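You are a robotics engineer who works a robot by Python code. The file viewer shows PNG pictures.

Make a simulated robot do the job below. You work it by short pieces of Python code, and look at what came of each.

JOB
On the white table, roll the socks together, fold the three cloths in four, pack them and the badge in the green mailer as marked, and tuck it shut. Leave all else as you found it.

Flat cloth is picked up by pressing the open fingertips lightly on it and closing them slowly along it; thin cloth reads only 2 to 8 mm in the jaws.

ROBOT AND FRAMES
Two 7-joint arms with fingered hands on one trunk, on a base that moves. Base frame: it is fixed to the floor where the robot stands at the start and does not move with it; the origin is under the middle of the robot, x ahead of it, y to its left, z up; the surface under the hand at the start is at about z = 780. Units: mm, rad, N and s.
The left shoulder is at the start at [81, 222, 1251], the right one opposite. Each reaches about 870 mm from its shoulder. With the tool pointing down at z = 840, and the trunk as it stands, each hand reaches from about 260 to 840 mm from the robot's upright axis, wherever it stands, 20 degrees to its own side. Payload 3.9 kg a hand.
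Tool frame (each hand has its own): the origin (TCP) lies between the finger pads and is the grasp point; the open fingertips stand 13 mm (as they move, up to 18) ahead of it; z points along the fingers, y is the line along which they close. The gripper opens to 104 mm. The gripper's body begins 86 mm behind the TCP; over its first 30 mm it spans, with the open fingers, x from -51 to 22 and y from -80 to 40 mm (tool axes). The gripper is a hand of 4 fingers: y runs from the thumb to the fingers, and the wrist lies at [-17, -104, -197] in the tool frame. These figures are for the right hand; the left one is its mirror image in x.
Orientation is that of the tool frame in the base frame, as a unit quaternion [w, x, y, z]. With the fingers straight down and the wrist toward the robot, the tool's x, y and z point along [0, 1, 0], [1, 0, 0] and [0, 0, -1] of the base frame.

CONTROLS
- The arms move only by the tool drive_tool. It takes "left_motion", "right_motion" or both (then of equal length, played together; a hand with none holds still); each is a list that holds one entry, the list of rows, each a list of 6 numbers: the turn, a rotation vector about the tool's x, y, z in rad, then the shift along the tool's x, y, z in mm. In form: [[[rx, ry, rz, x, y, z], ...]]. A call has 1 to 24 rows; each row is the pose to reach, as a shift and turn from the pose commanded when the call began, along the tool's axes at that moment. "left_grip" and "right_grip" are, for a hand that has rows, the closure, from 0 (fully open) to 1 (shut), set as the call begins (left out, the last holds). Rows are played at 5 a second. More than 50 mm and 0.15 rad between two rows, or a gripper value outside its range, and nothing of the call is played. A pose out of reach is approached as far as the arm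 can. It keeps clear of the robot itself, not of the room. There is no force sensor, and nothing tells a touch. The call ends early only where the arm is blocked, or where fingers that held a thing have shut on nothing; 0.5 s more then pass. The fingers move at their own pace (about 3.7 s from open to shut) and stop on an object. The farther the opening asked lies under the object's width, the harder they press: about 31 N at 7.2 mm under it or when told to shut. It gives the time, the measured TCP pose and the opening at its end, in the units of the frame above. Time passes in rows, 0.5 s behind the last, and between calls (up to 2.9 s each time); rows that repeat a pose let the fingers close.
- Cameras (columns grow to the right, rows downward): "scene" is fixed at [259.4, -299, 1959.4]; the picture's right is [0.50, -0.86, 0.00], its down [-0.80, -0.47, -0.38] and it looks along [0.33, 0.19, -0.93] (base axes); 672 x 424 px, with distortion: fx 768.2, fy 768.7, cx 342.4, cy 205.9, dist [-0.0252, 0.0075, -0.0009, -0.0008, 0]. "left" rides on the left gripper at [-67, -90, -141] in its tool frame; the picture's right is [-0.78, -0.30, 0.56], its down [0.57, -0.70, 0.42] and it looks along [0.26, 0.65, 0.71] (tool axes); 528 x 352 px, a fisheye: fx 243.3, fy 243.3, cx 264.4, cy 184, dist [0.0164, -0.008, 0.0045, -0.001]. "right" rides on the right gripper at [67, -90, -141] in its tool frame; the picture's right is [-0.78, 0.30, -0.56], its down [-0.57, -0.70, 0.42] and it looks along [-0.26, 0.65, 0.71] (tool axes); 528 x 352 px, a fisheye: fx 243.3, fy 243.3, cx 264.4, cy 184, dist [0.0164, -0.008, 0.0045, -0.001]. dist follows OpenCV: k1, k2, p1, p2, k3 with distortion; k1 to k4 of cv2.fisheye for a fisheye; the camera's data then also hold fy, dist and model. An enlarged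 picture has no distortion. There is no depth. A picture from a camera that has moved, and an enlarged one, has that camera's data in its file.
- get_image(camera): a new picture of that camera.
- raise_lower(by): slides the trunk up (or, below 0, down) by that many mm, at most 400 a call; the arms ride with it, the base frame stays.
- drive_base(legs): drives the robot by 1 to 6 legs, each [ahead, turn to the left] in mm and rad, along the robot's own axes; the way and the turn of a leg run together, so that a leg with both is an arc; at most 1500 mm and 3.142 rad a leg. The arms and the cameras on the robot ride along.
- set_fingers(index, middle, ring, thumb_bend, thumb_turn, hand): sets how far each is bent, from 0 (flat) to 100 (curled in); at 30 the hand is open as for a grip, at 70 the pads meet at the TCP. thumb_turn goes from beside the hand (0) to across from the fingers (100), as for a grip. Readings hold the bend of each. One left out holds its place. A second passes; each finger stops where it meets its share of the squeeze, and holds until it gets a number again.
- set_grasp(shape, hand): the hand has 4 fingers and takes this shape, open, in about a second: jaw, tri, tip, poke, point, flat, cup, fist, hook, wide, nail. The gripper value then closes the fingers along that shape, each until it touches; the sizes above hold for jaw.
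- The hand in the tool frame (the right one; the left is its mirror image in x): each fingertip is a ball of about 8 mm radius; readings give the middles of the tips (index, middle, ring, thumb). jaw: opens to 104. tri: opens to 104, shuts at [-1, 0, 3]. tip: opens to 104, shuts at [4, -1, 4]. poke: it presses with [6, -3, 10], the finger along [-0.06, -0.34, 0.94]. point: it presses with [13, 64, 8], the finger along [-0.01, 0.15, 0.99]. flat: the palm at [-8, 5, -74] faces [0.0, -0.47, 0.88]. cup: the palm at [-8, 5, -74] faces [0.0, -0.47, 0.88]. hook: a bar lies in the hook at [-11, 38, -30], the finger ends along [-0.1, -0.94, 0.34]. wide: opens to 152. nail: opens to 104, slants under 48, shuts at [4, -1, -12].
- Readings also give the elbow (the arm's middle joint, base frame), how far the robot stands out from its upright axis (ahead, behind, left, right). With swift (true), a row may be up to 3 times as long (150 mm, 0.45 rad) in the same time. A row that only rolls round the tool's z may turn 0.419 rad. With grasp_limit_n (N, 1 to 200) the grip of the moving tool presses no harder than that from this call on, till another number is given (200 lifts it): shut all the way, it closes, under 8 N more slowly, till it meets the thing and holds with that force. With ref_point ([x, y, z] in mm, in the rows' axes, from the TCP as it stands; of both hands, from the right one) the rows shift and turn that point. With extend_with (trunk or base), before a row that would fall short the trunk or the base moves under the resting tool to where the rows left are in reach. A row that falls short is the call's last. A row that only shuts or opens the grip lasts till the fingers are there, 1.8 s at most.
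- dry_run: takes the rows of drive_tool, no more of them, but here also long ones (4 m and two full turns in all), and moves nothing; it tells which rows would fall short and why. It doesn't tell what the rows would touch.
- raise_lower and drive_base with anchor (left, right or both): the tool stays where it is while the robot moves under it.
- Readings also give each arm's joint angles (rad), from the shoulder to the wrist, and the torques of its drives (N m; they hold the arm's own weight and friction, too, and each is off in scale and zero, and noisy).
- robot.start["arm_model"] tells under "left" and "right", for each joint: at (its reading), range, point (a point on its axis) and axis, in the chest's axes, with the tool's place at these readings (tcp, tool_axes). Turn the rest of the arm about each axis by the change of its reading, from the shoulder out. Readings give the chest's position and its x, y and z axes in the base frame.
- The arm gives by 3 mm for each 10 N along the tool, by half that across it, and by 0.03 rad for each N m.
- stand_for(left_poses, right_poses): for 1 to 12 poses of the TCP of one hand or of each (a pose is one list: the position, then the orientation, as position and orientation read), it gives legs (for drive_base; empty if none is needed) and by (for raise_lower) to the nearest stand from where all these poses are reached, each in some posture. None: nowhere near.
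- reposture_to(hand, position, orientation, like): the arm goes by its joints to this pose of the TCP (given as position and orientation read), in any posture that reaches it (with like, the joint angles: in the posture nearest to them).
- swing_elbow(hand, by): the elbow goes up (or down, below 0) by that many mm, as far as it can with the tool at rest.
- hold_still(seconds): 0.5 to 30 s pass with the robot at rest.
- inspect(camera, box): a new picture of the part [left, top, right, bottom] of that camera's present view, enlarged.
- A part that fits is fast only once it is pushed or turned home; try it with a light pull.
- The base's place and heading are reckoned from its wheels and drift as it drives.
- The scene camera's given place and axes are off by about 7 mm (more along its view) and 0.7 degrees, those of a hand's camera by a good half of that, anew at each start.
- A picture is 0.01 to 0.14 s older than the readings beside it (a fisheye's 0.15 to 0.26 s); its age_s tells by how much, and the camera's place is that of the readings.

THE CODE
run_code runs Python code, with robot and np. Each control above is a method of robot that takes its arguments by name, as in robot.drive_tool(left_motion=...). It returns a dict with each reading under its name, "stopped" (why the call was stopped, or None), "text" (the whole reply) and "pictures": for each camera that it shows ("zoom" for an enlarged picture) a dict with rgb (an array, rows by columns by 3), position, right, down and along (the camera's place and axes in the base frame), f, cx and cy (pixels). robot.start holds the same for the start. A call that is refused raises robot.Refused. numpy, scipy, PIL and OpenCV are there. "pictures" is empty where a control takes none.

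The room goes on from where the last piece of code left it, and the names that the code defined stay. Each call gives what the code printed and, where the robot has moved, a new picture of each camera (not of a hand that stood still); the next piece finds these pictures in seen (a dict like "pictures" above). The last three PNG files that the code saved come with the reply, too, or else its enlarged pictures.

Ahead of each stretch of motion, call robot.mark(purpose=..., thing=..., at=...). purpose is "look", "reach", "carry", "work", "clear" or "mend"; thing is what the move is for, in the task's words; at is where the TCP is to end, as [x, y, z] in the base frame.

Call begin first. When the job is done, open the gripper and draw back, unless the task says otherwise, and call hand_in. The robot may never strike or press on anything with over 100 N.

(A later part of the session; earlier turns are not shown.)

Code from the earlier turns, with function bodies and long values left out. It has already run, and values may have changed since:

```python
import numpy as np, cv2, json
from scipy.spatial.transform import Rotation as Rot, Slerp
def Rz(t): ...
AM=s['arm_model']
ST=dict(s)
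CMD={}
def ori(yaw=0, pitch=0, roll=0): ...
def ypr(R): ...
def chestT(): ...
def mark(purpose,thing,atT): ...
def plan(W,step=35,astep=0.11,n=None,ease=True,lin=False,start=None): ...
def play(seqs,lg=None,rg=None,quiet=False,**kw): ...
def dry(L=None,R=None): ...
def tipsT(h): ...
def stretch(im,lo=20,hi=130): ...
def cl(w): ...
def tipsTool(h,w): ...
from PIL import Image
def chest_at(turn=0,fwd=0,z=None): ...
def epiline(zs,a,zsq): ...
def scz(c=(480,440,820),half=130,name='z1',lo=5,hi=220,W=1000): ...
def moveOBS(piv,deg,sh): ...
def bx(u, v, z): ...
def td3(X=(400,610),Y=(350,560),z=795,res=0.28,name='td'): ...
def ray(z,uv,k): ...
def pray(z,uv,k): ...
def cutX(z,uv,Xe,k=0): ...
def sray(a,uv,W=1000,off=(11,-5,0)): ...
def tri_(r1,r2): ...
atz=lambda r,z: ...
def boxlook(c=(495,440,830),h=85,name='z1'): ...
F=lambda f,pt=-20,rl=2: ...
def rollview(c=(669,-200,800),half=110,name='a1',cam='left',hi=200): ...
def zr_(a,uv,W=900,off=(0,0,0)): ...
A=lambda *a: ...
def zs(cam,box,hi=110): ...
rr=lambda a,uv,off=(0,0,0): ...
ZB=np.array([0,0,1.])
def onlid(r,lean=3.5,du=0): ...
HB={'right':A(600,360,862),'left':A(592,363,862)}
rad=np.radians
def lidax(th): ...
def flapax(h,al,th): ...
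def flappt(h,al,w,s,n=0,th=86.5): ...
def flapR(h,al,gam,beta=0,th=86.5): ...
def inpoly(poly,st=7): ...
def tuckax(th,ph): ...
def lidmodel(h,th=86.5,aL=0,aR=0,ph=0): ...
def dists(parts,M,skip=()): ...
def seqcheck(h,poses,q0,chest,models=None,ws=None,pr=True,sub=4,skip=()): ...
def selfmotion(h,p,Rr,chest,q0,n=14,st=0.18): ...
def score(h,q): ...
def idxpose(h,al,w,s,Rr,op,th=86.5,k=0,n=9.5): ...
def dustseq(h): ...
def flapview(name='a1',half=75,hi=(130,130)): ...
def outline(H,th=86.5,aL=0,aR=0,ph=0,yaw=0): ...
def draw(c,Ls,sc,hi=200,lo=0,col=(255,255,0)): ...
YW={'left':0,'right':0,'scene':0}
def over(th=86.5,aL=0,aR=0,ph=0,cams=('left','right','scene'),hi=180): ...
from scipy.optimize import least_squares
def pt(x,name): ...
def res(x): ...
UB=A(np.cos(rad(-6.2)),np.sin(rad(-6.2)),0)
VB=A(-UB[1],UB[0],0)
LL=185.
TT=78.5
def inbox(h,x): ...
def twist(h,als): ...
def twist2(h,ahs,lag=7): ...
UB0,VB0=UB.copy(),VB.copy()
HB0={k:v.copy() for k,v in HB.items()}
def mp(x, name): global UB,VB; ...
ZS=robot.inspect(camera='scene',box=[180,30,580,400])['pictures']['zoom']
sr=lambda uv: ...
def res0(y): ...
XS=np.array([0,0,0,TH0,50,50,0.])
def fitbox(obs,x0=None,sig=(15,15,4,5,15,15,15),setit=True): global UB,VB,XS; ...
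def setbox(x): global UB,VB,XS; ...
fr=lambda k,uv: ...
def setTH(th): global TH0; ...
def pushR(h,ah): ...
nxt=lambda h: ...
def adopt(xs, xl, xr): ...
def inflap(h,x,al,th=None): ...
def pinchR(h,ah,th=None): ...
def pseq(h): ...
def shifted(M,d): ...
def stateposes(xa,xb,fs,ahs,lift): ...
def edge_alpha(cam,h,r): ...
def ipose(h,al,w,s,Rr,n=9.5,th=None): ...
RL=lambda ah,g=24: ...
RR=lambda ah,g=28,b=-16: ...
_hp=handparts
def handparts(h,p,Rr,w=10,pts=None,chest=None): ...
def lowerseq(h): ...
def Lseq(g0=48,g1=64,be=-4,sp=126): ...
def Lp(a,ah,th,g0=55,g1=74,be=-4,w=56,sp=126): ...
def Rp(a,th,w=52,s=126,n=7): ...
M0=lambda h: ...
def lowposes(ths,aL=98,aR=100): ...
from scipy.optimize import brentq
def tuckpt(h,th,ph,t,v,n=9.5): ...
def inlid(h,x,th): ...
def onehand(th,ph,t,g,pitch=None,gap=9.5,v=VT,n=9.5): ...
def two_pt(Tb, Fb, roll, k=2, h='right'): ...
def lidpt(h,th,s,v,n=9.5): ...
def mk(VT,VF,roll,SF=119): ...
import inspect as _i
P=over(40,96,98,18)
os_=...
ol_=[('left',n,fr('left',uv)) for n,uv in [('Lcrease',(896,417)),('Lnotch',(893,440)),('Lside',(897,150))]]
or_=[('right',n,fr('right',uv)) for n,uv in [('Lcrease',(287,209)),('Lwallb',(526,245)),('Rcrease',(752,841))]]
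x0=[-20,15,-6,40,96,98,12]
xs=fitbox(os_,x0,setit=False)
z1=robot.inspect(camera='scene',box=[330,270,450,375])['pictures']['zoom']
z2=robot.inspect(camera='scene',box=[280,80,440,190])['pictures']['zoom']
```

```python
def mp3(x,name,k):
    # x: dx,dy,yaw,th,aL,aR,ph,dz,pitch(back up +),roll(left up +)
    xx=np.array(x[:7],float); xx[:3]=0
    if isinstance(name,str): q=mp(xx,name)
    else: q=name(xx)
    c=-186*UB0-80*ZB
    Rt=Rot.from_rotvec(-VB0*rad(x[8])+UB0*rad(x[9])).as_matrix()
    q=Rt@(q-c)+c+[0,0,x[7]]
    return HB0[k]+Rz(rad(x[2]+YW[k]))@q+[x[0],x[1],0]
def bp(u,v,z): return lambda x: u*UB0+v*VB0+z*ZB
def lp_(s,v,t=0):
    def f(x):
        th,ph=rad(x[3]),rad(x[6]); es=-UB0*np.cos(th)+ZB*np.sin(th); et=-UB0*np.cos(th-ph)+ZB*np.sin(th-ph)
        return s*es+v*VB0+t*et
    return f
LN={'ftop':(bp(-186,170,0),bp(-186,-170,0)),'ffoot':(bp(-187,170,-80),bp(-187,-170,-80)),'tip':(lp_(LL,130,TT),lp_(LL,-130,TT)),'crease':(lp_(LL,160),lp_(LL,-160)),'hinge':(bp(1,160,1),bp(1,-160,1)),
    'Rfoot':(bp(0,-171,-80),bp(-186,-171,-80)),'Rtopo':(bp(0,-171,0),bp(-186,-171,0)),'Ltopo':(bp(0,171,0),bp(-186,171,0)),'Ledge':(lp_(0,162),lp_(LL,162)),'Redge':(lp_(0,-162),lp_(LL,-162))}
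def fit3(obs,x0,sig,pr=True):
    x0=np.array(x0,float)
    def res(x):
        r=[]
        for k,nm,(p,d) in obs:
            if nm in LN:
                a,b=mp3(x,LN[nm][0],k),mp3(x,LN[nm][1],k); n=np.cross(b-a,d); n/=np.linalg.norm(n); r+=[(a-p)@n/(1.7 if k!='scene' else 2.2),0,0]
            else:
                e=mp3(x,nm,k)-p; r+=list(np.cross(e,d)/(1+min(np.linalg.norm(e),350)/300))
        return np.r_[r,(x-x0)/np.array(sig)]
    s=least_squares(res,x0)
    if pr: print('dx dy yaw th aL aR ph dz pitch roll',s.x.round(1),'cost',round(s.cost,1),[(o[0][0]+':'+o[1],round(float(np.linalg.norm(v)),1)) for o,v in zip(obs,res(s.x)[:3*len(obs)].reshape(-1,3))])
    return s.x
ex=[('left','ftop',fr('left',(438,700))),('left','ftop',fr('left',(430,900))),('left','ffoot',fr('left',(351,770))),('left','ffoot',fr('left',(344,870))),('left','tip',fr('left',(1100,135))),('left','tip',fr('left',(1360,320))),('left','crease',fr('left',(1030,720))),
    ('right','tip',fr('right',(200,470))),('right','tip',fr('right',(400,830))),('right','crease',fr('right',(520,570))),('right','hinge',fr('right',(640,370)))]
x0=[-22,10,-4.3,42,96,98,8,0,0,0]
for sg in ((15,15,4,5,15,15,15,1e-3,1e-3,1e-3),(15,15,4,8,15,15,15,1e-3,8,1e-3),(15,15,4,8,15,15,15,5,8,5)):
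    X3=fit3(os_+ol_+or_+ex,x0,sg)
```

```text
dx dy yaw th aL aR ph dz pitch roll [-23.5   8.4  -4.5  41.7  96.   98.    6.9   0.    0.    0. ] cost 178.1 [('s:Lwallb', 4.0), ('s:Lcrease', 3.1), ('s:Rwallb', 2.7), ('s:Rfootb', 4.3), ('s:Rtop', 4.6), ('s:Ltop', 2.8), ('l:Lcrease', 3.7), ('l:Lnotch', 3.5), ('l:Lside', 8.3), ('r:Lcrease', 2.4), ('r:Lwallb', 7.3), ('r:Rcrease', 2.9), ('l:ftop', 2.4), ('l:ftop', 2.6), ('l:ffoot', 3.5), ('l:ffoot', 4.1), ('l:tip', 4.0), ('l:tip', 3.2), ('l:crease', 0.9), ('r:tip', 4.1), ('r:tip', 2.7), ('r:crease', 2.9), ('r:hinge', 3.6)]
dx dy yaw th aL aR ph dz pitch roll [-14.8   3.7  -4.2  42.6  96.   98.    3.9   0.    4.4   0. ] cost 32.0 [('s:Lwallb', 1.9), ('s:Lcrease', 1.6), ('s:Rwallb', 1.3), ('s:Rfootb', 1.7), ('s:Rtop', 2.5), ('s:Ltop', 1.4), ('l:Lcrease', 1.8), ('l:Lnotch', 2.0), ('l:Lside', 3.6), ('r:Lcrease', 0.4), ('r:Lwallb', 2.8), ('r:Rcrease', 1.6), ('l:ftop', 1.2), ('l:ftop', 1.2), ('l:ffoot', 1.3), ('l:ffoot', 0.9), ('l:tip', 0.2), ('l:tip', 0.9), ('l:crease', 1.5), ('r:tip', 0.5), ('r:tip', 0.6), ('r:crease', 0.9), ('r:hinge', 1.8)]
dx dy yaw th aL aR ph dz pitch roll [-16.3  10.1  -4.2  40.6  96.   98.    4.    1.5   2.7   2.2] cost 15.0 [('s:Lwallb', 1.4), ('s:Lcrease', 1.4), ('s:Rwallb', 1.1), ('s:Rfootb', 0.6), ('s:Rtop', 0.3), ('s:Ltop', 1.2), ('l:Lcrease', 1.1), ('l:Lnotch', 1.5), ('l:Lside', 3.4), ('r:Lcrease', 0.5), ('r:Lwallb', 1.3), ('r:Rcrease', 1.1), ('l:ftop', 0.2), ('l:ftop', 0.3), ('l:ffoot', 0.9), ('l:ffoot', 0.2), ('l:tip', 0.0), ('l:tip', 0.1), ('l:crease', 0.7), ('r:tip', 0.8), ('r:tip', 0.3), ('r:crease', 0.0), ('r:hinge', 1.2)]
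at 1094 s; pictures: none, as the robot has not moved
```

```python
setbox([-18,7,-4.2,40,96,98,3]); setTH(40)
tb=tipsT('right')[3]
c0=mp3(X3,lp_(LL,0),'right'); e1=mp3(X3,lp_(LL,0,1),'right')-c0; e2=mp3(X3,lp_(LL,1),'right')-c0; e3=np.cross(e1,e2)
print('thumb t,v,n',((tb-c0)@e1).round(1),((tb-c0)@e2).round(1),((tb-c0)@e3).round(1))
print('left wall top near ring',mp3(X3,bp(-135,166,0),'left').round(0),'back left foot',mp3(X3,bp(0,171,-80),'left').round(0),'front right foot',mp3(X3,bp(-186,-171,-80),'right').round(0))
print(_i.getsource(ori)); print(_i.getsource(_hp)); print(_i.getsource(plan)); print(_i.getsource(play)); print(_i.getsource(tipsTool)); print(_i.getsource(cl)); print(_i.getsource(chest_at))
print(np.array(AM['left']['range']).round(2).tolist()); print(np.array(AM['right']['range']).round(2).tolist()); print(ST['left'].keys() if isinstance(ST,dict) else ST, CMD.keys())
```

```text
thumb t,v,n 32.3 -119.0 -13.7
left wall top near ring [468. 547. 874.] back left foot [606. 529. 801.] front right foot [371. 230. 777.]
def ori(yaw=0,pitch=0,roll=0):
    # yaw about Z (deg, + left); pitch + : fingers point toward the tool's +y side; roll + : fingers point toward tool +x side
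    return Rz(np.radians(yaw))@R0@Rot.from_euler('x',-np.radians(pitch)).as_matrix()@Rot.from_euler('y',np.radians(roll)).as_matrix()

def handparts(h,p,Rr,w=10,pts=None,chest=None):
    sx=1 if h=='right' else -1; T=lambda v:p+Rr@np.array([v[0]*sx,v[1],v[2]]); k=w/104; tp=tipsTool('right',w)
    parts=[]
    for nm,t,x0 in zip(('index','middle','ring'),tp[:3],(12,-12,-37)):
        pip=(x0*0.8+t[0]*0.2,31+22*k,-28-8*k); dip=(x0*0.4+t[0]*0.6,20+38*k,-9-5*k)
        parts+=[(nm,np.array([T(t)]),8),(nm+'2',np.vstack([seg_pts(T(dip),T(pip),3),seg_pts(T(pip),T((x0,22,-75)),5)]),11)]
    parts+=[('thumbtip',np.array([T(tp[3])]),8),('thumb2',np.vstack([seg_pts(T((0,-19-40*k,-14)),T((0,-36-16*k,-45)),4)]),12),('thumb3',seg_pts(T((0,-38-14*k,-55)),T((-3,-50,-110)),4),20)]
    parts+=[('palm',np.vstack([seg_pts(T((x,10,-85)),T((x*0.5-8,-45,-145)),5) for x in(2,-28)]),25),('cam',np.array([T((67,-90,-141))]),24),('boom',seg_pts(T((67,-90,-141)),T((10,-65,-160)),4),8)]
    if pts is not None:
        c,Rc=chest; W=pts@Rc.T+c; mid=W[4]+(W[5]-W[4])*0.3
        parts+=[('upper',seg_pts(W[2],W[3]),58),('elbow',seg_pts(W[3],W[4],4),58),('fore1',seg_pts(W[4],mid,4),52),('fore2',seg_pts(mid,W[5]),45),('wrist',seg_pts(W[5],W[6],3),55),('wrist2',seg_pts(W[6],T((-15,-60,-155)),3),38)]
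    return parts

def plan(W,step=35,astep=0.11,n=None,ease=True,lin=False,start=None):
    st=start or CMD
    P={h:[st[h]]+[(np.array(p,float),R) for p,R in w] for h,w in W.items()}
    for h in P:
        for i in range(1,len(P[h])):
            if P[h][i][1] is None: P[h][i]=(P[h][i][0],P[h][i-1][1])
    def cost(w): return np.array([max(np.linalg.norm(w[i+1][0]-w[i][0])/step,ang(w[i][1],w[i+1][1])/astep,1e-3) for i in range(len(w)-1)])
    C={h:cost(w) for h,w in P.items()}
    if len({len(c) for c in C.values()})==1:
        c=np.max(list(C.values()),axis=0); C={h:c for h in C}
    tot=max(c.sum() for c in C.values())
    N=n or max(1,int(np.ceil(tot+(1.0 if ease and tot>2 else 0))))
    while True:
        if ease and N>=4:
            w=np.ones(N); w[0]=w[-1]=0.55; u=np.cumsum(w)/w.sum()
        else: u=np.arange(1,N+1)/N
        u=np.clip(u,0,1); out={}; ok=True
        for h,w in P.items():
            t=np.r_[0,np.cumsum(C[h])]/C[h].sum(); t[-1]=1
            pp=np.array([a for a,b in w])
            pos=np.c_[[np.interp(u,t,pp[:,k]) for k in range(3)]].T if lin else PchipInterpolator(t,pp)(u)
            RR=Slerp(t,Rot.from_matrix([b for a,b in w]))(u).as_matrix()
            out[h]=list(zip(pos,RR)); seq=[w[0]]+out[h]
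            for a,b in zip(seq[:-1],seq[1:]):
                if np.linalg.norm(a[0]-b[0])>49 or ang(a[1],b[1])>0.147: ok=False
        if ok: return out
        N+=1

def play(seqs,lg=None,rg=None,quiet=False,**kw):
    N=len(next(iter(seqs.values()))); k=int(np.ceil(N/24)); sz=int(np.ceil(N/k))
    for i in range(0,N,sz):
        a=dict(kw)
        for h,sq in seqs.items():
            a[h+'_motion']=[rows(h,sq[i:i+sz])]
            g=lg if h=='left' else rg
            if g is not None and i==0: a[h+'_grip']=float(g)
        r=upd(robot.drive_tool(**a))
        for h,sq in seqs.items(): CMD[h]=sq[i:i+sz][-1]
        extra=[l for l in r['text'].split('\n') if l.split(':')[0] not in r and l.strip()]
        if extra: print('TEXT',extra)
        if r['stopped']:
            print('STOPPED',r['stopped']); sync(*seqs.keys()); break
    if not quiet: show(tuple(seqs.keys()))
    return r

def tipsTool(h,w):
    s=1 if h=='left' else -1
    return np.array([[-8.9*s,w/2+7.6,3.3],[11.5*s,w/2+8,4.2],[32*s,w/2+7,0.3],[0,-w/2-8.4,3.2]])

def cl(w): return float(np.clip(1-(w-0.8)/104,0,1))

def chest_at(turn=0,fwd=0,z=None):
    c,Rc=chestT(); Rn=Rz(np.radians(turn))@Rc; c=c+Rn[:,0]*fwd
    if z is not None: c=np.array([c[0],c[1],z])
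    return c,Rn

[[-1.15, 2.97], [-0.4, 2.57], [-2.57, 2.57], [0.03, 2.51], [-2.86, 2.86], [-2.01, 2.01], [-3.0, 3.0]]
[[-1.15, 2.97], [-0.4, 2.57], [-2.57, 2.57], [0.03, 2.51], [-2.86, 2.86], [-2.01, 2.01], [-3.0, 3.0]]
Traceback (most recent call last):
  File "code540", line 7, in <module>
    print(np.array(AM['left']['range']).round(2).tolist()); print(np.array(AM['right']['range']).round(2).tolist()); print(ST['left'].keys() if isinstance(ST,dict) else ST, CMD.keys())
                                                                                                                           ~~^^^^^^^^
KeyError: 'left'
at 1094 s; pictures: none, as the robot has not moved
```

```python
print(list(ST.keys()))
XCUR=XS.copy(); XTG=np.array([0,4,3,0,96,96,0.])
def withbox(x,f):
    sv=XS.copy(); setbox(x)
    try: return f()
    finally: setbox(sv)
def stoppose(vt,lean,pitch,flip=False,dz=-16,w=104):
    # thumb at v=vt, finger further right (flip: further left); lean: fingers lean toward the robot (deg)
    def f():
        tp=tipsTool('left',w); k=2 if flip else 0
        yawb=np.degrees(np.arctan2(UB[1],UB[0]))
        def RR(dy): return Rot.from_rotvec(VB*rad(lean)).as_matrix()@ori(yawb+(90 if flip else -90)+dy,pitch,0)
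        dy=brentq(lambda d:(RR(d)@(tp[k]-tp[3]))@UB,-40,40); R=RR(dy)
        hi=max((R@tp[k])[2],(R@tp[3])[2])
        p=HB['left']+11*UB+vt*VB-R@tp[3]; p[2]=HB['left'][2]+dz-hi
        return p,R
    return withbox(XTG,f)
qL=np.array([0.86,1.71,-2.13,1.93,2.48,1.34,1.2]); qR=np.array([1.66,-0.02,-1.56,1.56,0.98,-1.0,1.96])
p0,Rl0=CMD['left']
for flip,vt,lean,pitch in [(False,50,0,0),(False,50,5,10),(True,-60,0,0),(True,-60,0,-15)]:
    ps,Rs=stoppose(vt,lean,pitch,flip)
    print('---',flip,vt,lean,pitch,ps.round(),np.round(ypr(Rs)))
    a=(p0-58*UB+[0,0,-2],Rl0); b=(p0-62*UB+75*VB+[0,0,25],Rl0)
    if flip: mids=[(np.array([470,640,1010.]),ori(85,-4,-50)),(np.array([580,520,1020.]),ori(80,0,-20))]
    else: mids=[(np.array([460,650,1000.]),ori(45,20,-50)),(np.array([540,610,1000.]),ori(-10,20,-20)),(np.array([610,480,980.]),ori(-60,10,0))]
    W=[(p0,Rl0),a,b]+mids+[(ps+[25,0,60],Rs),(ps,Rs)]
    M=lidmodel('left',40,96,98,3)
    r=seqcheck('left',W,qL,chestT(),[M]*len(W),[3,35,35]+[104]*(len(W)-3),sub=6)
```

```text
['stopped', 'text', 'clock', 'left_position', 'left_orientation', 'left_gripper_width', 'left_shape', 'left_bend', 'left_fingertips', 'left_joint angles', 'left_joint torques', 'left_elbow', 'right_position', 'right_orientation', 'right_gripper_width', 'right_shape', 'right_bend', 'right_fingertips', 'right_joint angles', 'right_joint torques', 'right_elbow', 'trunk travel left (down, up)', 'robot x, y, heading', 'stands out', 'chest position', 'chest axes', 'pictures', 'arm_model', "left joints allow a turn about the tool's z of", "right joints allow a turn about the tool's z of", 'left hand out of reach, approached as far as the arm can', 'right hand out of reach, approached as far as the arm can']
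--- False 50 0 0 [607. 344. 851.] [-89.  -0.   0.]
0 [468. 541. 916.] [ 88.  -3. -80.] err 0 mg 0.39 5 [0.86, 1.71, -2.13, 1.93, 2.48, 1.34, 1.2] {'lid': (34, 'index'), 'dustL': (-3, 'thumbtip'), 'tuck': (26, 'cam'), 'box': (10, 'ring2')}
1 [411. 552. 914.] [ 88.  -3. -80.] err 0 mg 0.38 3 [0.78, 1.74, -2.19, 1.95, 2.38, 1.43, 1.29] {'dustL': (25, 'thumbtip'), 'box': (21, 'ring'), 'cab': (9, 'wrist')}
2 [420. 626. 941.] [ 88.  -3. -80.] err 0 mg 0.38 3 [0.8, 1.81, -2.18, 1.79, 2.32, 1.24, 1.43] {'cab': (27, 'wrist')}
3 [ 460.  650. 1000.] [ 45.  20. -50.] err 0 mg 0.39 3 [0.82, 1.92, -2.18, 1.45, 1.48, 1.06, 1.34] {}
4 [ 540.  610. 1000.] [-10.  20. -20.] err 0 mg 0.4 3 [0.89, 1.62, -2.17, 0.82, 0.8, 1.3, 1.35] {}
5 [610. 480. 980.] [-60.  10.   0.] err 0 mg 0.39 3 [1.22, 1.51, -2.17, 0.89, 0.19, 1.29, 1.02] {}
6 [632. 344. 911.] [-89.  -0.   0.] err 0 mg 0.36 3 [1.34, 1.28, -2.21, 1.02, -0.12, 1.18, 0.92] {}
7 [607. 344. 851.] [-89.  -0.   0.] err 0 mg 0.37 3 [1.22, 1.25, -2.19, 1.04, -0.07, 1.09, 0.82] {'lid': (11, 'thumb2'), 'box': (11, 'thumb2')}
--- False 50 5 10 [607. 346. 840.] [-89.  10.  -5.]
0 [468. 541. 916.] [ 88.  -3. -80.] err 0 mg 0.39 5 [0.86, 1.71, -2.13, 1.93, 2.48, 1.34, 1.2] {'lid': (34, 'index'), 'dustL': (-3, 'thumbtip'), 'tuck': (26, 'cam'), 'box': (10, 'ring2')}
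1 [411. 552. 914.] [ 88.  -3. -80.] err 0 mg 0.38 3 [0.78, 1.74, -2.19, 1.95, 2.38, 1.43, 1.29] {'dustL': (25, 'thumbtip'), 'box': (21, 'ring'), 'cab': (9, 'wrist')}
2 [420. 626. 941.] [ 88.  -3. -80.] err 0 mg 0.38 3 [0.8, 1.81, -2.18, 1.79, 2.32, 1.24, 1.43] {'cab': (27, 'wrist')}
3 [ 460.  650. 1000.] [ 45.  20. -50.] err 0 mg 0.39 3 [0.82, 1.92, -2.18, 1.45, 1.48, 1.06, 1.34] {}
4 [ 540.  610. 1000.] [-10.  20. -20.] err 0 mg 0.4 3 [0.89, 1.62, -2.17, 0.82, 0.8, 1.3, 1.35] {}
5 [610. 480. 980.] [-60.  10.   0.] err 0 mg 0.39 3 [1.22, 1.51, -2.17, 0.89, 0.19, 1.29, 1.02] {}
6 [632. 346. 900.] [-89.  10.  -5.] err 0 mg 0.36 3 [1.18, 1.1, -2.21, 0.68, 0.09, 1.48, 0.86] {}
7 [607. 346. 840.] [-89.  10.  -5.] err 0 mg 0.37 3 [1.06, 1.06, -2.2, 0.66, 0.13, 1.42, 0.77] {'lid': (14, 'thumb2'), 'box': (12, 'thumb2')}
--- True -60 0 0 [619. 352. 848.] [72. -0.  0.]
0 [468. 541. 916.] [ 88.  -3. -80.] err 0 mg 0.39 5 [0.86, 1.71, -2.13, 1.93, 2.48, 1.34, 1.2] {'lid': (34, 'index'), 'dustL': (-3, 'thumbtip'), 'tuck': (26, 'cam'), 'box': (10, 'ring2')}
1 [411. 552. 914.] [ 88.  -3. -80.] err 0 mg 0.38 3 [0.78, 1.74, -2.19, 1.95, 2.38, 1.43, 1.29] {'dustL': (25, 'thumbtip'), 'box': (21, 'ring'), 'cab': (9, 'wrist')}
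2 [420. 626. 941.] [ 88.  -3. -80.] err 0 mg 0.38 3 [0.8, 1.81, -2.18, 1.79, 2.32, 1.24, 1.43] {'cab': (27, 'wrist')}
3 [ 470.  640. 1010.] [ 85.  -4. -50.] err 0 mg 0.03 5 [0.53, 2.22, -1.45, 1.87, 2.83, 0.32, 0.63] {'tuck': (38, 'thumb2')}
4 [ 580.  520. 1020.] [ 80.  -0. -20.] err 99 mg 0.03 2 [-0.67, 2.54, -0.33, 1.71, 2.83, 0.0, 0.87] {}
5 [644. 352. 908.] [72. -0.  0.] err 211 mg 0.03 2 [-1.1, 2.54, 0.16, 1.63, 2.83, -0.05, 0.68] {}
6 [619. 352. 848.] [72. -0.  0.] err 214 mg 0.03 2 [-1.12, 2.54, 0.12, 1.74, 2.83, 0.09, 0.66] {'lid': (0, 'wrist'), 'tuck': (0, 'wrist'), 'box': (8, 'ring2')}
--- True -60 0 -15 [619. 351. 835.] [ 71. -15.   0.]
0 [468. 541. 916.] [ 88.  -3. -80.] err 0 mg 0.39 5 [0.86, 1.71, -2.13, 1.93, 2.48, 1.34, 1.2] {'lid': (34, 'index'), 'dustL': (-3, 'thumbtip'), 'tuck': (26, 'cam'), 'box': (10, 'ring2')}
1 [411. 552. 914.] [ 88.  -3. -80.] err 0 mg 0.38 3 [0.78, 1.74, -2.19, 1.95, 2.38, 1.43, 1.29] {'dustL': (25, 'thumbtip'), 'box': (21, 'ring'), 'cab': (9, 'wrist')}
2 [420. 626. 941.] [ 88.  -3. -80.] err 0 mg 0.38 3 [0.8, 1.81, -2.18, 1.79, 2.32, 1.24, 1.43] {'cab': (27, 'wrist')}
3 [ 470.  640. 1010.] [ 85.  -4. -50.] err 0 mg 0.03 5 [0.53, 2.22, -1.45, 1.87, 2.83, 0.32, 0.63] {'tuck': (38, 'thumb2')}
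4 [ 580.  520. 1020.] [ 80.  -0. -20.] err 99 mg 0.03 2 [-0.67, 2.54, -0.33, 1.71, 2.83, 0.0, 0.87] {}
5 [644. 351. 895.] [ 71. -15.   0.] err 167 mg 0.03 2 [-1.12, 2.54, 0.24, 1.56, 2.83, -0.32, 0.78] {}
6 [619. 351. 835.] [ 71. -15.   0.] err 179 mg 0.03 2 [-1.12, 2.54, 0.18, 1.68, 2.83, -0.17, 0.77] {'lid': (7, 'ring2'), 'tuck': (20, 'wrist'), 'box': (7, 'ring2')}
at 1094 s; pictures: none, as the robot has not moved
```

```python
a=(p0-4*UB+[0,0,-3],Rl0); b=(p0-47*UB+6*VB+[0,0,3],ori(86,-3,-72))
M=lidmodel('left',40,96,98,3)
r=seqcheck('left',[(p0,Rl0),a,b],qL,chestT(),[M]*3,[3,30,30],sub=6)
t=dry(L=[a,b])
if 'every row' in t:
    mark('clear','left side flap of the green mailer',b[0])
    sq={'left':[(p0+(a[0]-p0)*f,Rl0) for f in(0.25,0.5,0.75,1)]}
    sq['left']+=plan({'left':[b]},step=14,start={'left':a})['left']
    play(sq,lg=cl(30))
    P=over(40,96,98,3)
```

```text
0 [468. 541. 916.] [ 88.  -3. -80.] err 0 mg 0.39 5 [0.86, 1.71, -2.13, 1.93, 2.48, 1.34, 1.2] {'lid': (34, 'index'), 'dustL': (-3, 'thumbtip'), 'tuck': (26, 'cam'), 'box': (10, 'ring2')}
1 [464. 542. 913.] [ 88.  -3. -80.] err 0 mg 0.39 5 [0.85, 1.7, -2.13, 1.92, 2.47, 1.35, 1.21] {'dustL': (9, 'thumbtip'), 'tuck': (31, 'cam'), 'box': (12, 'ring')}
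2 [423. 556. 919.] [ 86.  -3. -72.] err 0 mg 0.38 3 [0.85, 1.86, -2.19, 2.0, 2.35, 1.21, 1.17] {'dustL': (14, 'thumbtip'), 'box': (23, 'ring'), 'cab': (31, 'wrist')}
every row is in reach
left fingertips at the last pose, as now bent (base frame): [[706.0, 51.0, 924.0], [704.0, 57.0, 907.0], [697.0, 64.0, 890.0], [693.0, 45.0, 919.0]]
left p [422.7 555.  918.4] ypr [ 86.   -3.4 -71.8] w 30.0 dcmd [ 0.  -0.5 -0.5] elb [ 185.3  440.8 1317.9] q [0.83, 1.87, -2.17, 2.0, 2.35, 1.2, 1.17]
chest [  81.4  -63.1 1254.3] head -1.4 t 1096.1 stopped None
at 1096 s; pictures: scene, left, a1.png, a2.png, a3.png
```

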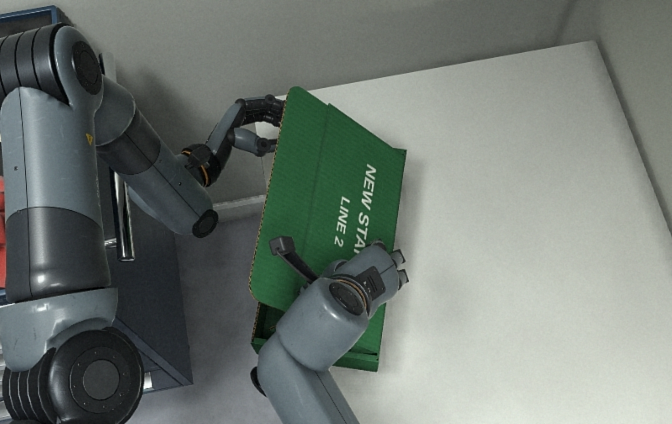

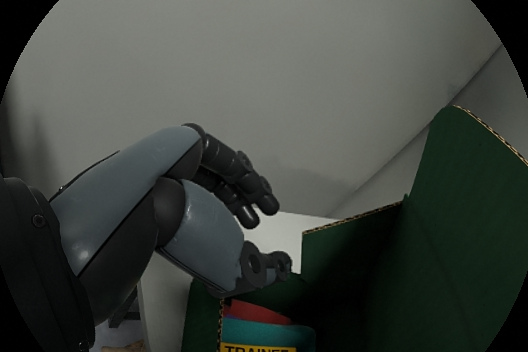

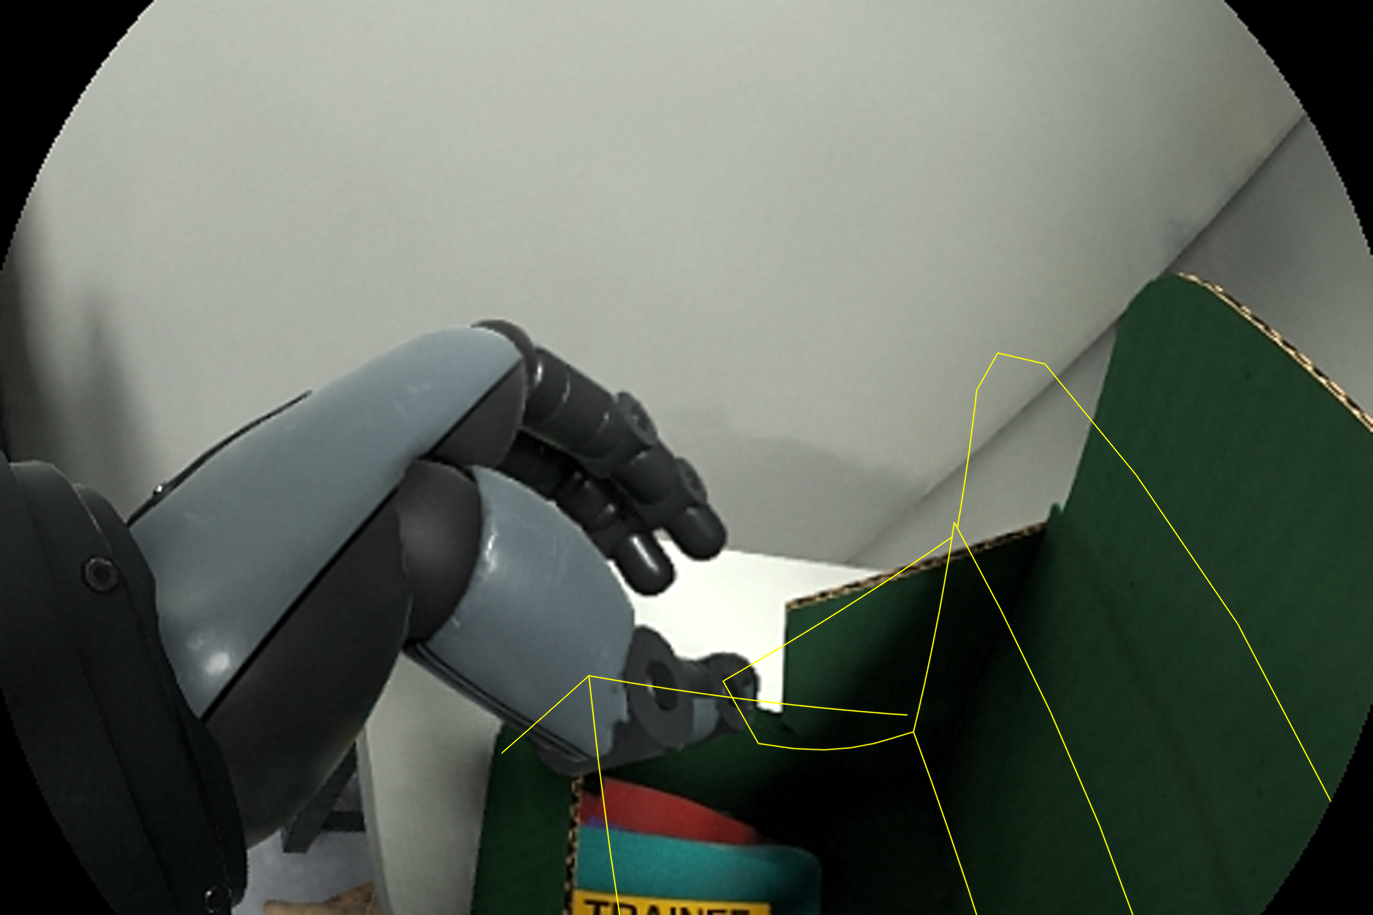

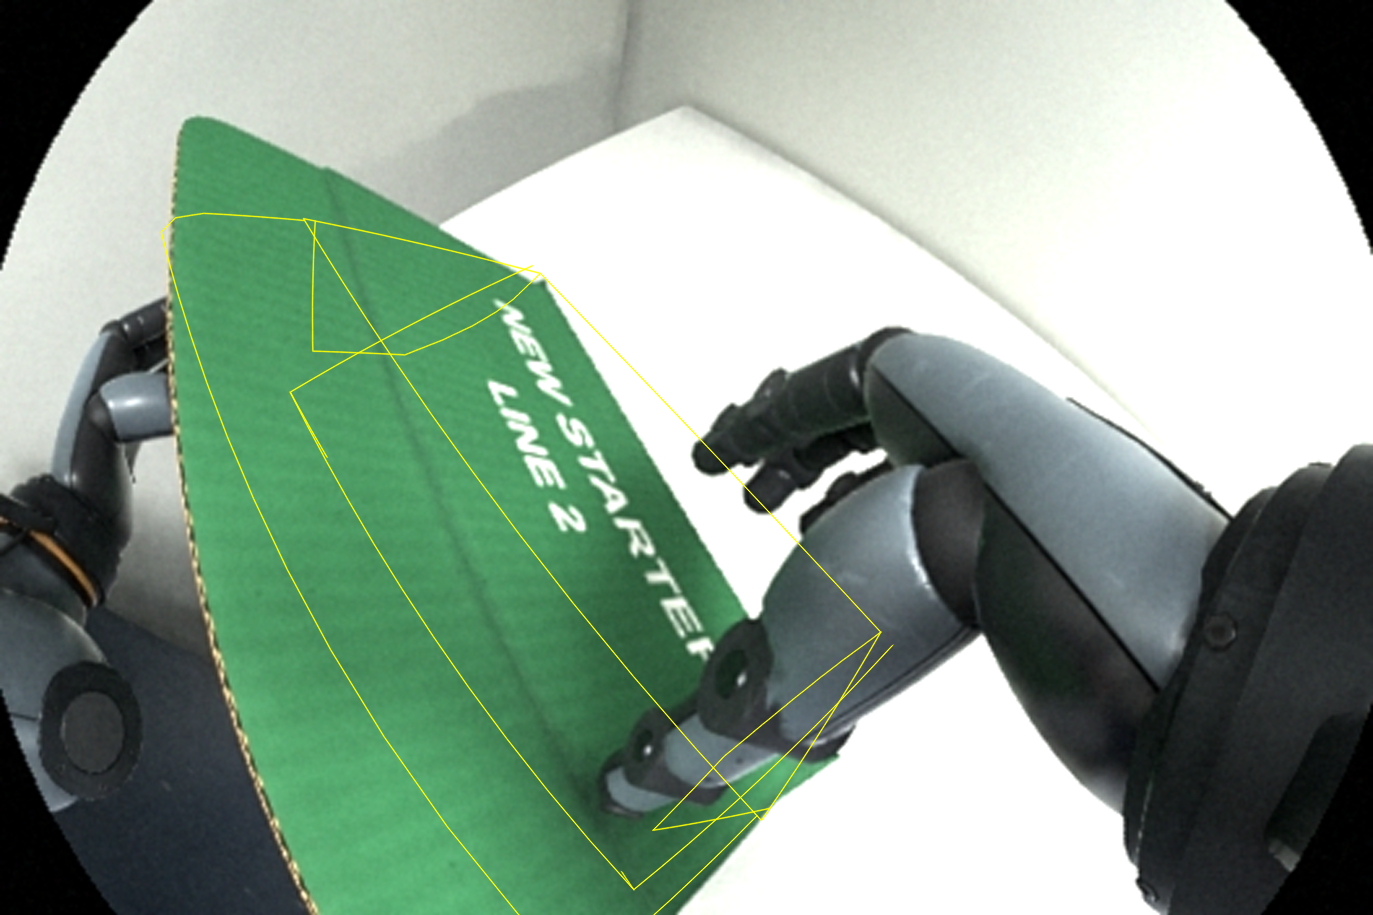

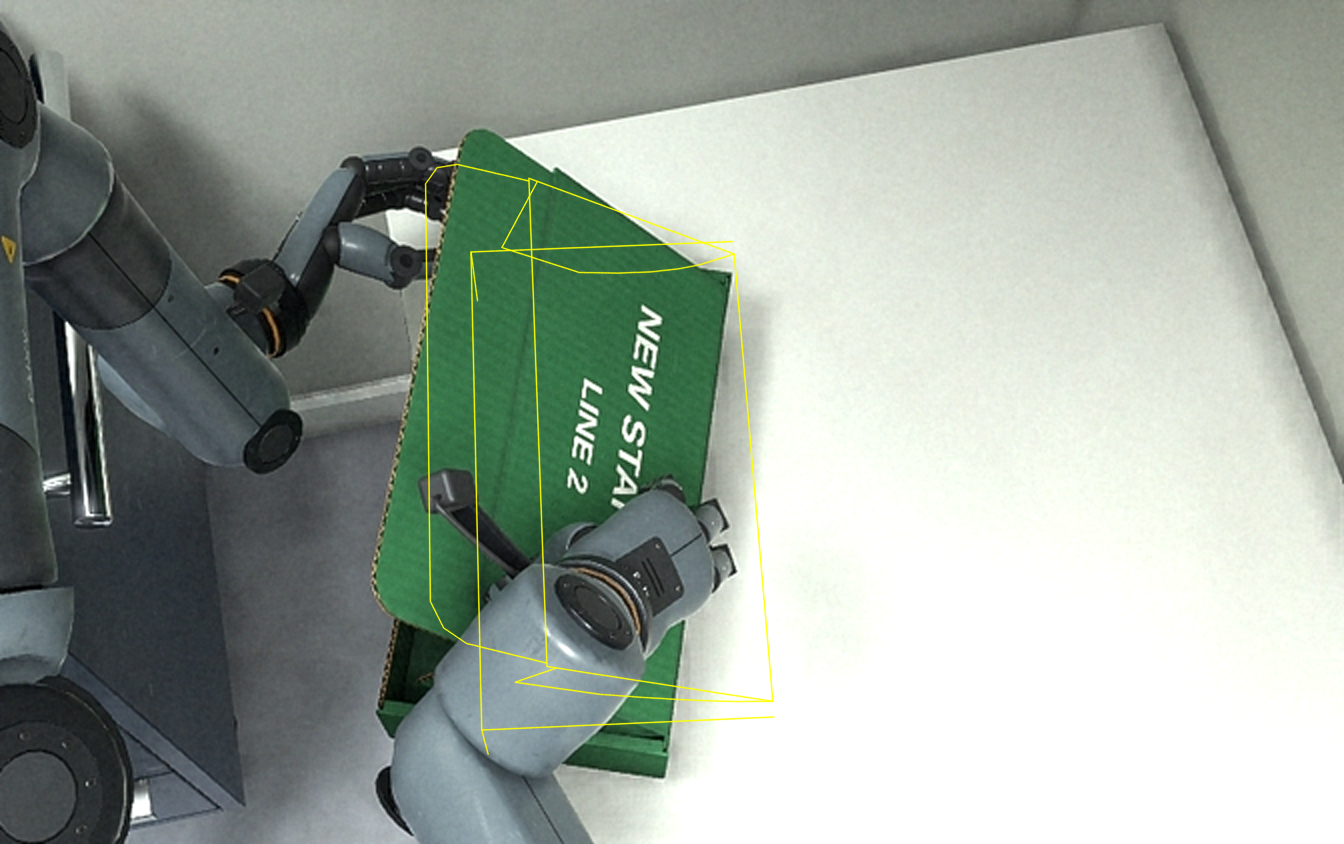

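```python
os_=[('scene',n,sr(uv)) for n,uv in [('Lwallb',(731,273)),('Lcrease',(556,169)),('Rwallb',(670,750)),('Rfootb',(665,777)),('Rwallf',(377,711)),('Rtop',(374,575)),('Ltop',(461,147))]]
ol_=[('left',n,fr('left',uv)) for n,uv in [('Lcrease',(1056,505)),('Lnotch',(1050,522)),('Ldtop',(788,606))]]
or_=[('right',n,fr('right',uv)) for n,uv in [('Lcrease',(325,167)),('Lwallb',(545,281)),('Rcrease',(838,757))]]
ex=[('left','ftop',fr('left',(577,790))),('left','ftop',fr('left',(570,900))),('left','ffoot',fr('left',(488,770))),('left','ffoot',fr('left',(473,890))),('left','tip',fr('left',(1240,310))),('left','tip',fr('left',(1360,415))),
    ('right','tip',fr('right',(172,330))),('right','tip',fr('right',(280,850))),('right','crease',fr('right',(470,590))),('right','hinge',fr('right',(690,520)))]
x0=[-45,-10,-15,52,96,98,0,0,0,0]
for sg in ((35,35,10,8,15,15,15,1e-3,1e-3,1e-3),(35,35,10,8,15,15,15,5,8,5)):
    X3=fit3(os_+ol_+or_+ex,x0,sg)
for nm in('Lfootf','Lfootb','Rfootf','Rfootb'): print(nm,mp3(X3,nm,'scene').round(0),mp3(X3,nm,'left').round(0))
for uv in[(378,162),(410,330),(420,380)]:
    p_,d_=sr(uv); print('edge',(p_+d_*(775-p_[2])/d_[2]).round(0))
z1=robot.inspect(camera='scene',box=[220,250,420,400])['pictures']['zoom']
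Image.fromarray(cv2.resize(stretch(z1['rgb'],0,170),None,fx=1.8,fy=1.8,interpolation=cv2.INTER_CUBIC)).save('a1.png')
z1=robot.inspect(camera='left',box=[200,170,440,352])['pictures']['zoom']
Image.fromarray(cv2.resize(stretch(z1['rgb'],0,90),None,fx=2,fy=2,interpolation=cv2.INTER_CUBIC)).save('a2.png')
```

```text
dx dy yaw th aL aR ph dz pitch roll [-52.9  -6.1 -12.5  53.2  91.   98.   16.2  -0.   -0.   -0. ] cost 552.3 [('s:Lwallb', 4.4), ('s:Lcrease', 4.5), ('s:Rwallb', 3.6), ('s:Rfootb', 4.7), ('s:Rwallf', 5.2), ('s:Rtop', 3.9), ('s:Ltop', 2.2), ('l:Lcrease', 4.3), ('l:Lnotch', 4.4), ('l:Ldtop', 3.8), ('r:Lcrease', 4.1), ('r:Lwallb', 3.2), ('r:Rcrease', 27.4), ('l:ftop', 2.1), ('l:ftop', 1.3), ('l:ffoot', 1.4), ('l:ffoot', 0.6), ('l:tip', 1.7), ('l:tip', 1.8), ('r:tip', 1.8), ('r:tip', 4.9), ('r:crease', 10.0), ('r:hinge', 2.9)]
dx dy yaw th aL aR ph dz pitch roll [-60.9 -18.5 -12.2  51.4  88.2  98.   20.1  18.9  -2.7  -5.2] cost 447.5 [('s:Lwallb', 5.0), ('s:Lcrease', 5.6), ('s:Rwallb', 4.2), ('s:Rfootb', 3.6), ('s:Rwallf', 3.7), ('s:Rtop', 7.8), ('s:Ltop', 3.0), ('l:Lcrease', 3.4), ('l:Lnotch', 3.6), ('l:Ldtop', 2.4), ('r:Lcrease', 4.1), ('r:Lwallb', 6.1), ('r:Rcrease', 20.5), ('l:ftop', 0.7), ('l:ftop', 0.9), ('l:ffoot', 3.5), ('l:ffoot', 1.6), ('l:tip', 2.9), ('l:tip', 1.7), ('r:tip', 0.2), ('r:tip', 0.9), ('r:crease', 11.9), ('r:hinge', 5.6)]
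Lfootf [412. 564. 779.] [408. 553. 787.]
Lfootb [590. 511. 770.] [584. 494. 779.]
Rfootf [315. 238. 810.] [301. 230. 818.]
Rfootb [493. 184. 801.] [477. 171. 809.]
edge [372. 701. 775.]
edge [373. 555. 775.]
edge [374. 513. 775.]
at 1096 s; pictures: a1.png, a2.png
```

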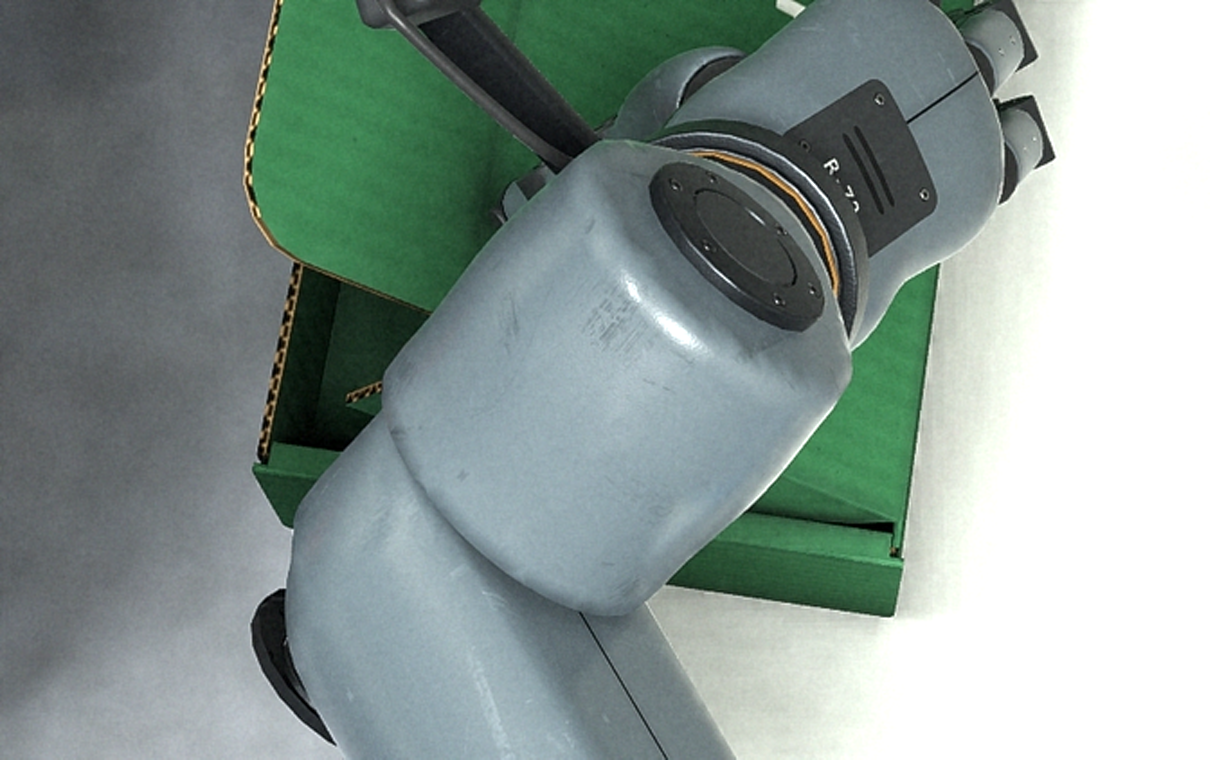

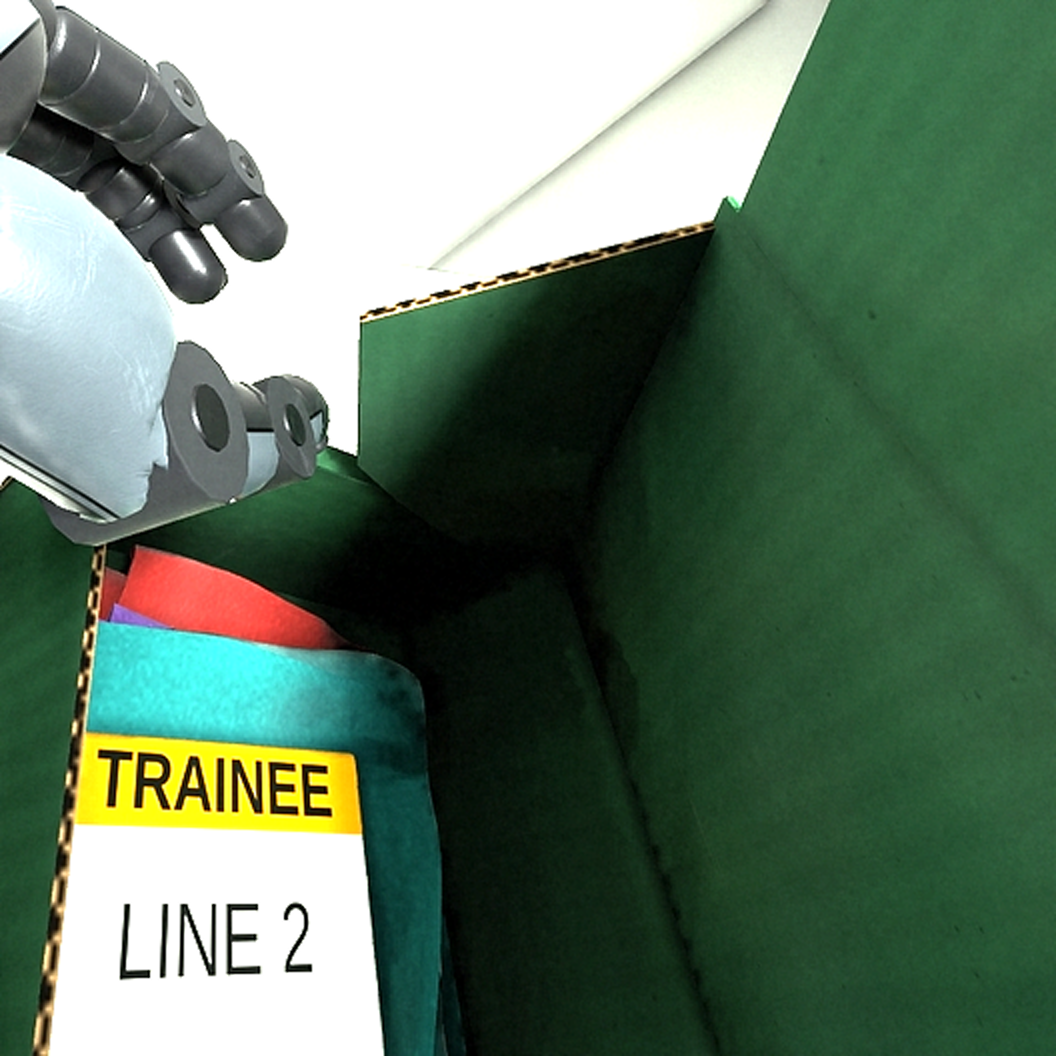

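```python
or_=[('right',n,fr('right',uv)) for n,uv in [('Lcrease',(325,167)),('Lwallb',(545,281))]]
for sg in ((35,35,10,8,15,15,15,5,8,5),(35,35,10,8,15,15,15,1e-3,1e-3,1e-3)):
    X3=fit3(os_+ol_+or_+ex,x0,sg)
for nm in('Lfootf','Lfootb','Rfootf','Rfootb'): print(nm,mp3(X3,nm,'scene').round(0),mp3(X3,nm,'left').round(0))
setbox(X3[:7]); setTH(X3[3])
c0=mp3(X3,lp_(LL,0),'right'); e1=mp3(X3,lp_(LL,0,1),'right')-c0; e2=mp3(X3,lp_(LL,1),'right')-c0; e3=np.cross(e2,e1)
for tb in tipsT('right'): print('t,v,n',((tb-c0)@e1).round(1),((tb-c0)@e2).round(1),((tb-c0)@e3).round(1))
P=over(*X3[3:7])
```

```text
dx dy yaw th aL aR ph dz pitch roll [-56.9  -8.7 -15.1  48.9  88.1  98.    1.2  -0.2  -0.3   1.3] cost 11.5 [('s:Lwallb', 1.4), ('s:Lcrease', 1.6), ('s:Rwallb', 2.2), ('s:Rfootb', 1.0), ('s:Rwallf', 0.7), ('s:Rtop', 0.4), ('s:Ltop', 1.0), ('l:Lcrease', 1.0), ('l:Lnotch', 1.2), ('l:Ldtop', 0.1), ('r:Lcrease', 0.8), ('r:Lwallb', 1.4), ('l:ftop', 0.2), ('l:ftop', 0.1), ('l:ffoot', 1.5), ('l:ffoot', 0.7), ('l:tip', 0.2), ('l:tip', 0.0), ('r:tip', 0.4), ('r:tip', 1.1), ('r:crease', 0.9), ('r:hinge', 0.6)]
dx dy yaw th aL aR ph dz pitch roll [-57.5 -11.8 -15.   49.7  87.4  98.    2.6   0.    0.    0. ] cost 18.0 [('s:Lwallb', 1.6), ('s:Lcrease', 1.8), ('s:Rwallb', 2.2), ('s:Rfootb', 0.9), ('s:Rwallf', 1.1), ('s:Rtop', 1.3), ('s:Ltop', 0.9), ('l:Lcrease', 1.4), ('l:Lnotch', 1.5), ('l:Ldtop', 0.4), ('r:Lcrease', 1.3), ('r:Lwallb', 2.6), ('l:ftop', 0.6), ('l:ftop', 0.6), ('l:ffoot', 1.0), ('l:ffoot', 0.5), ('l:tip', 0.5), ('l:tip', 0.4), ('r:tip', 0.4), ('r:tip', 0.6), ('r:crease', 1.9), ('r:hinge', 1.0)]
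Lfootf [427. 578. 775.] [423. 566. 784.]
Lfootb [602. 516. 775.] [596. 499. 784.]
Rfootf [313. 255. 775.] [299. 247. 784.]
Rfootb [488. 193. 775.] [473. 180. 784.]
t,v,n -64.0 -42.6 53.6
t,v,n -79.0 -60.6 57.4
t,v,n -92.4 -78.7 63.7
t,v,n -1.8 -119.9 8.6
at 1096 s; pictures: a1.png, a2.png, a3.png
```

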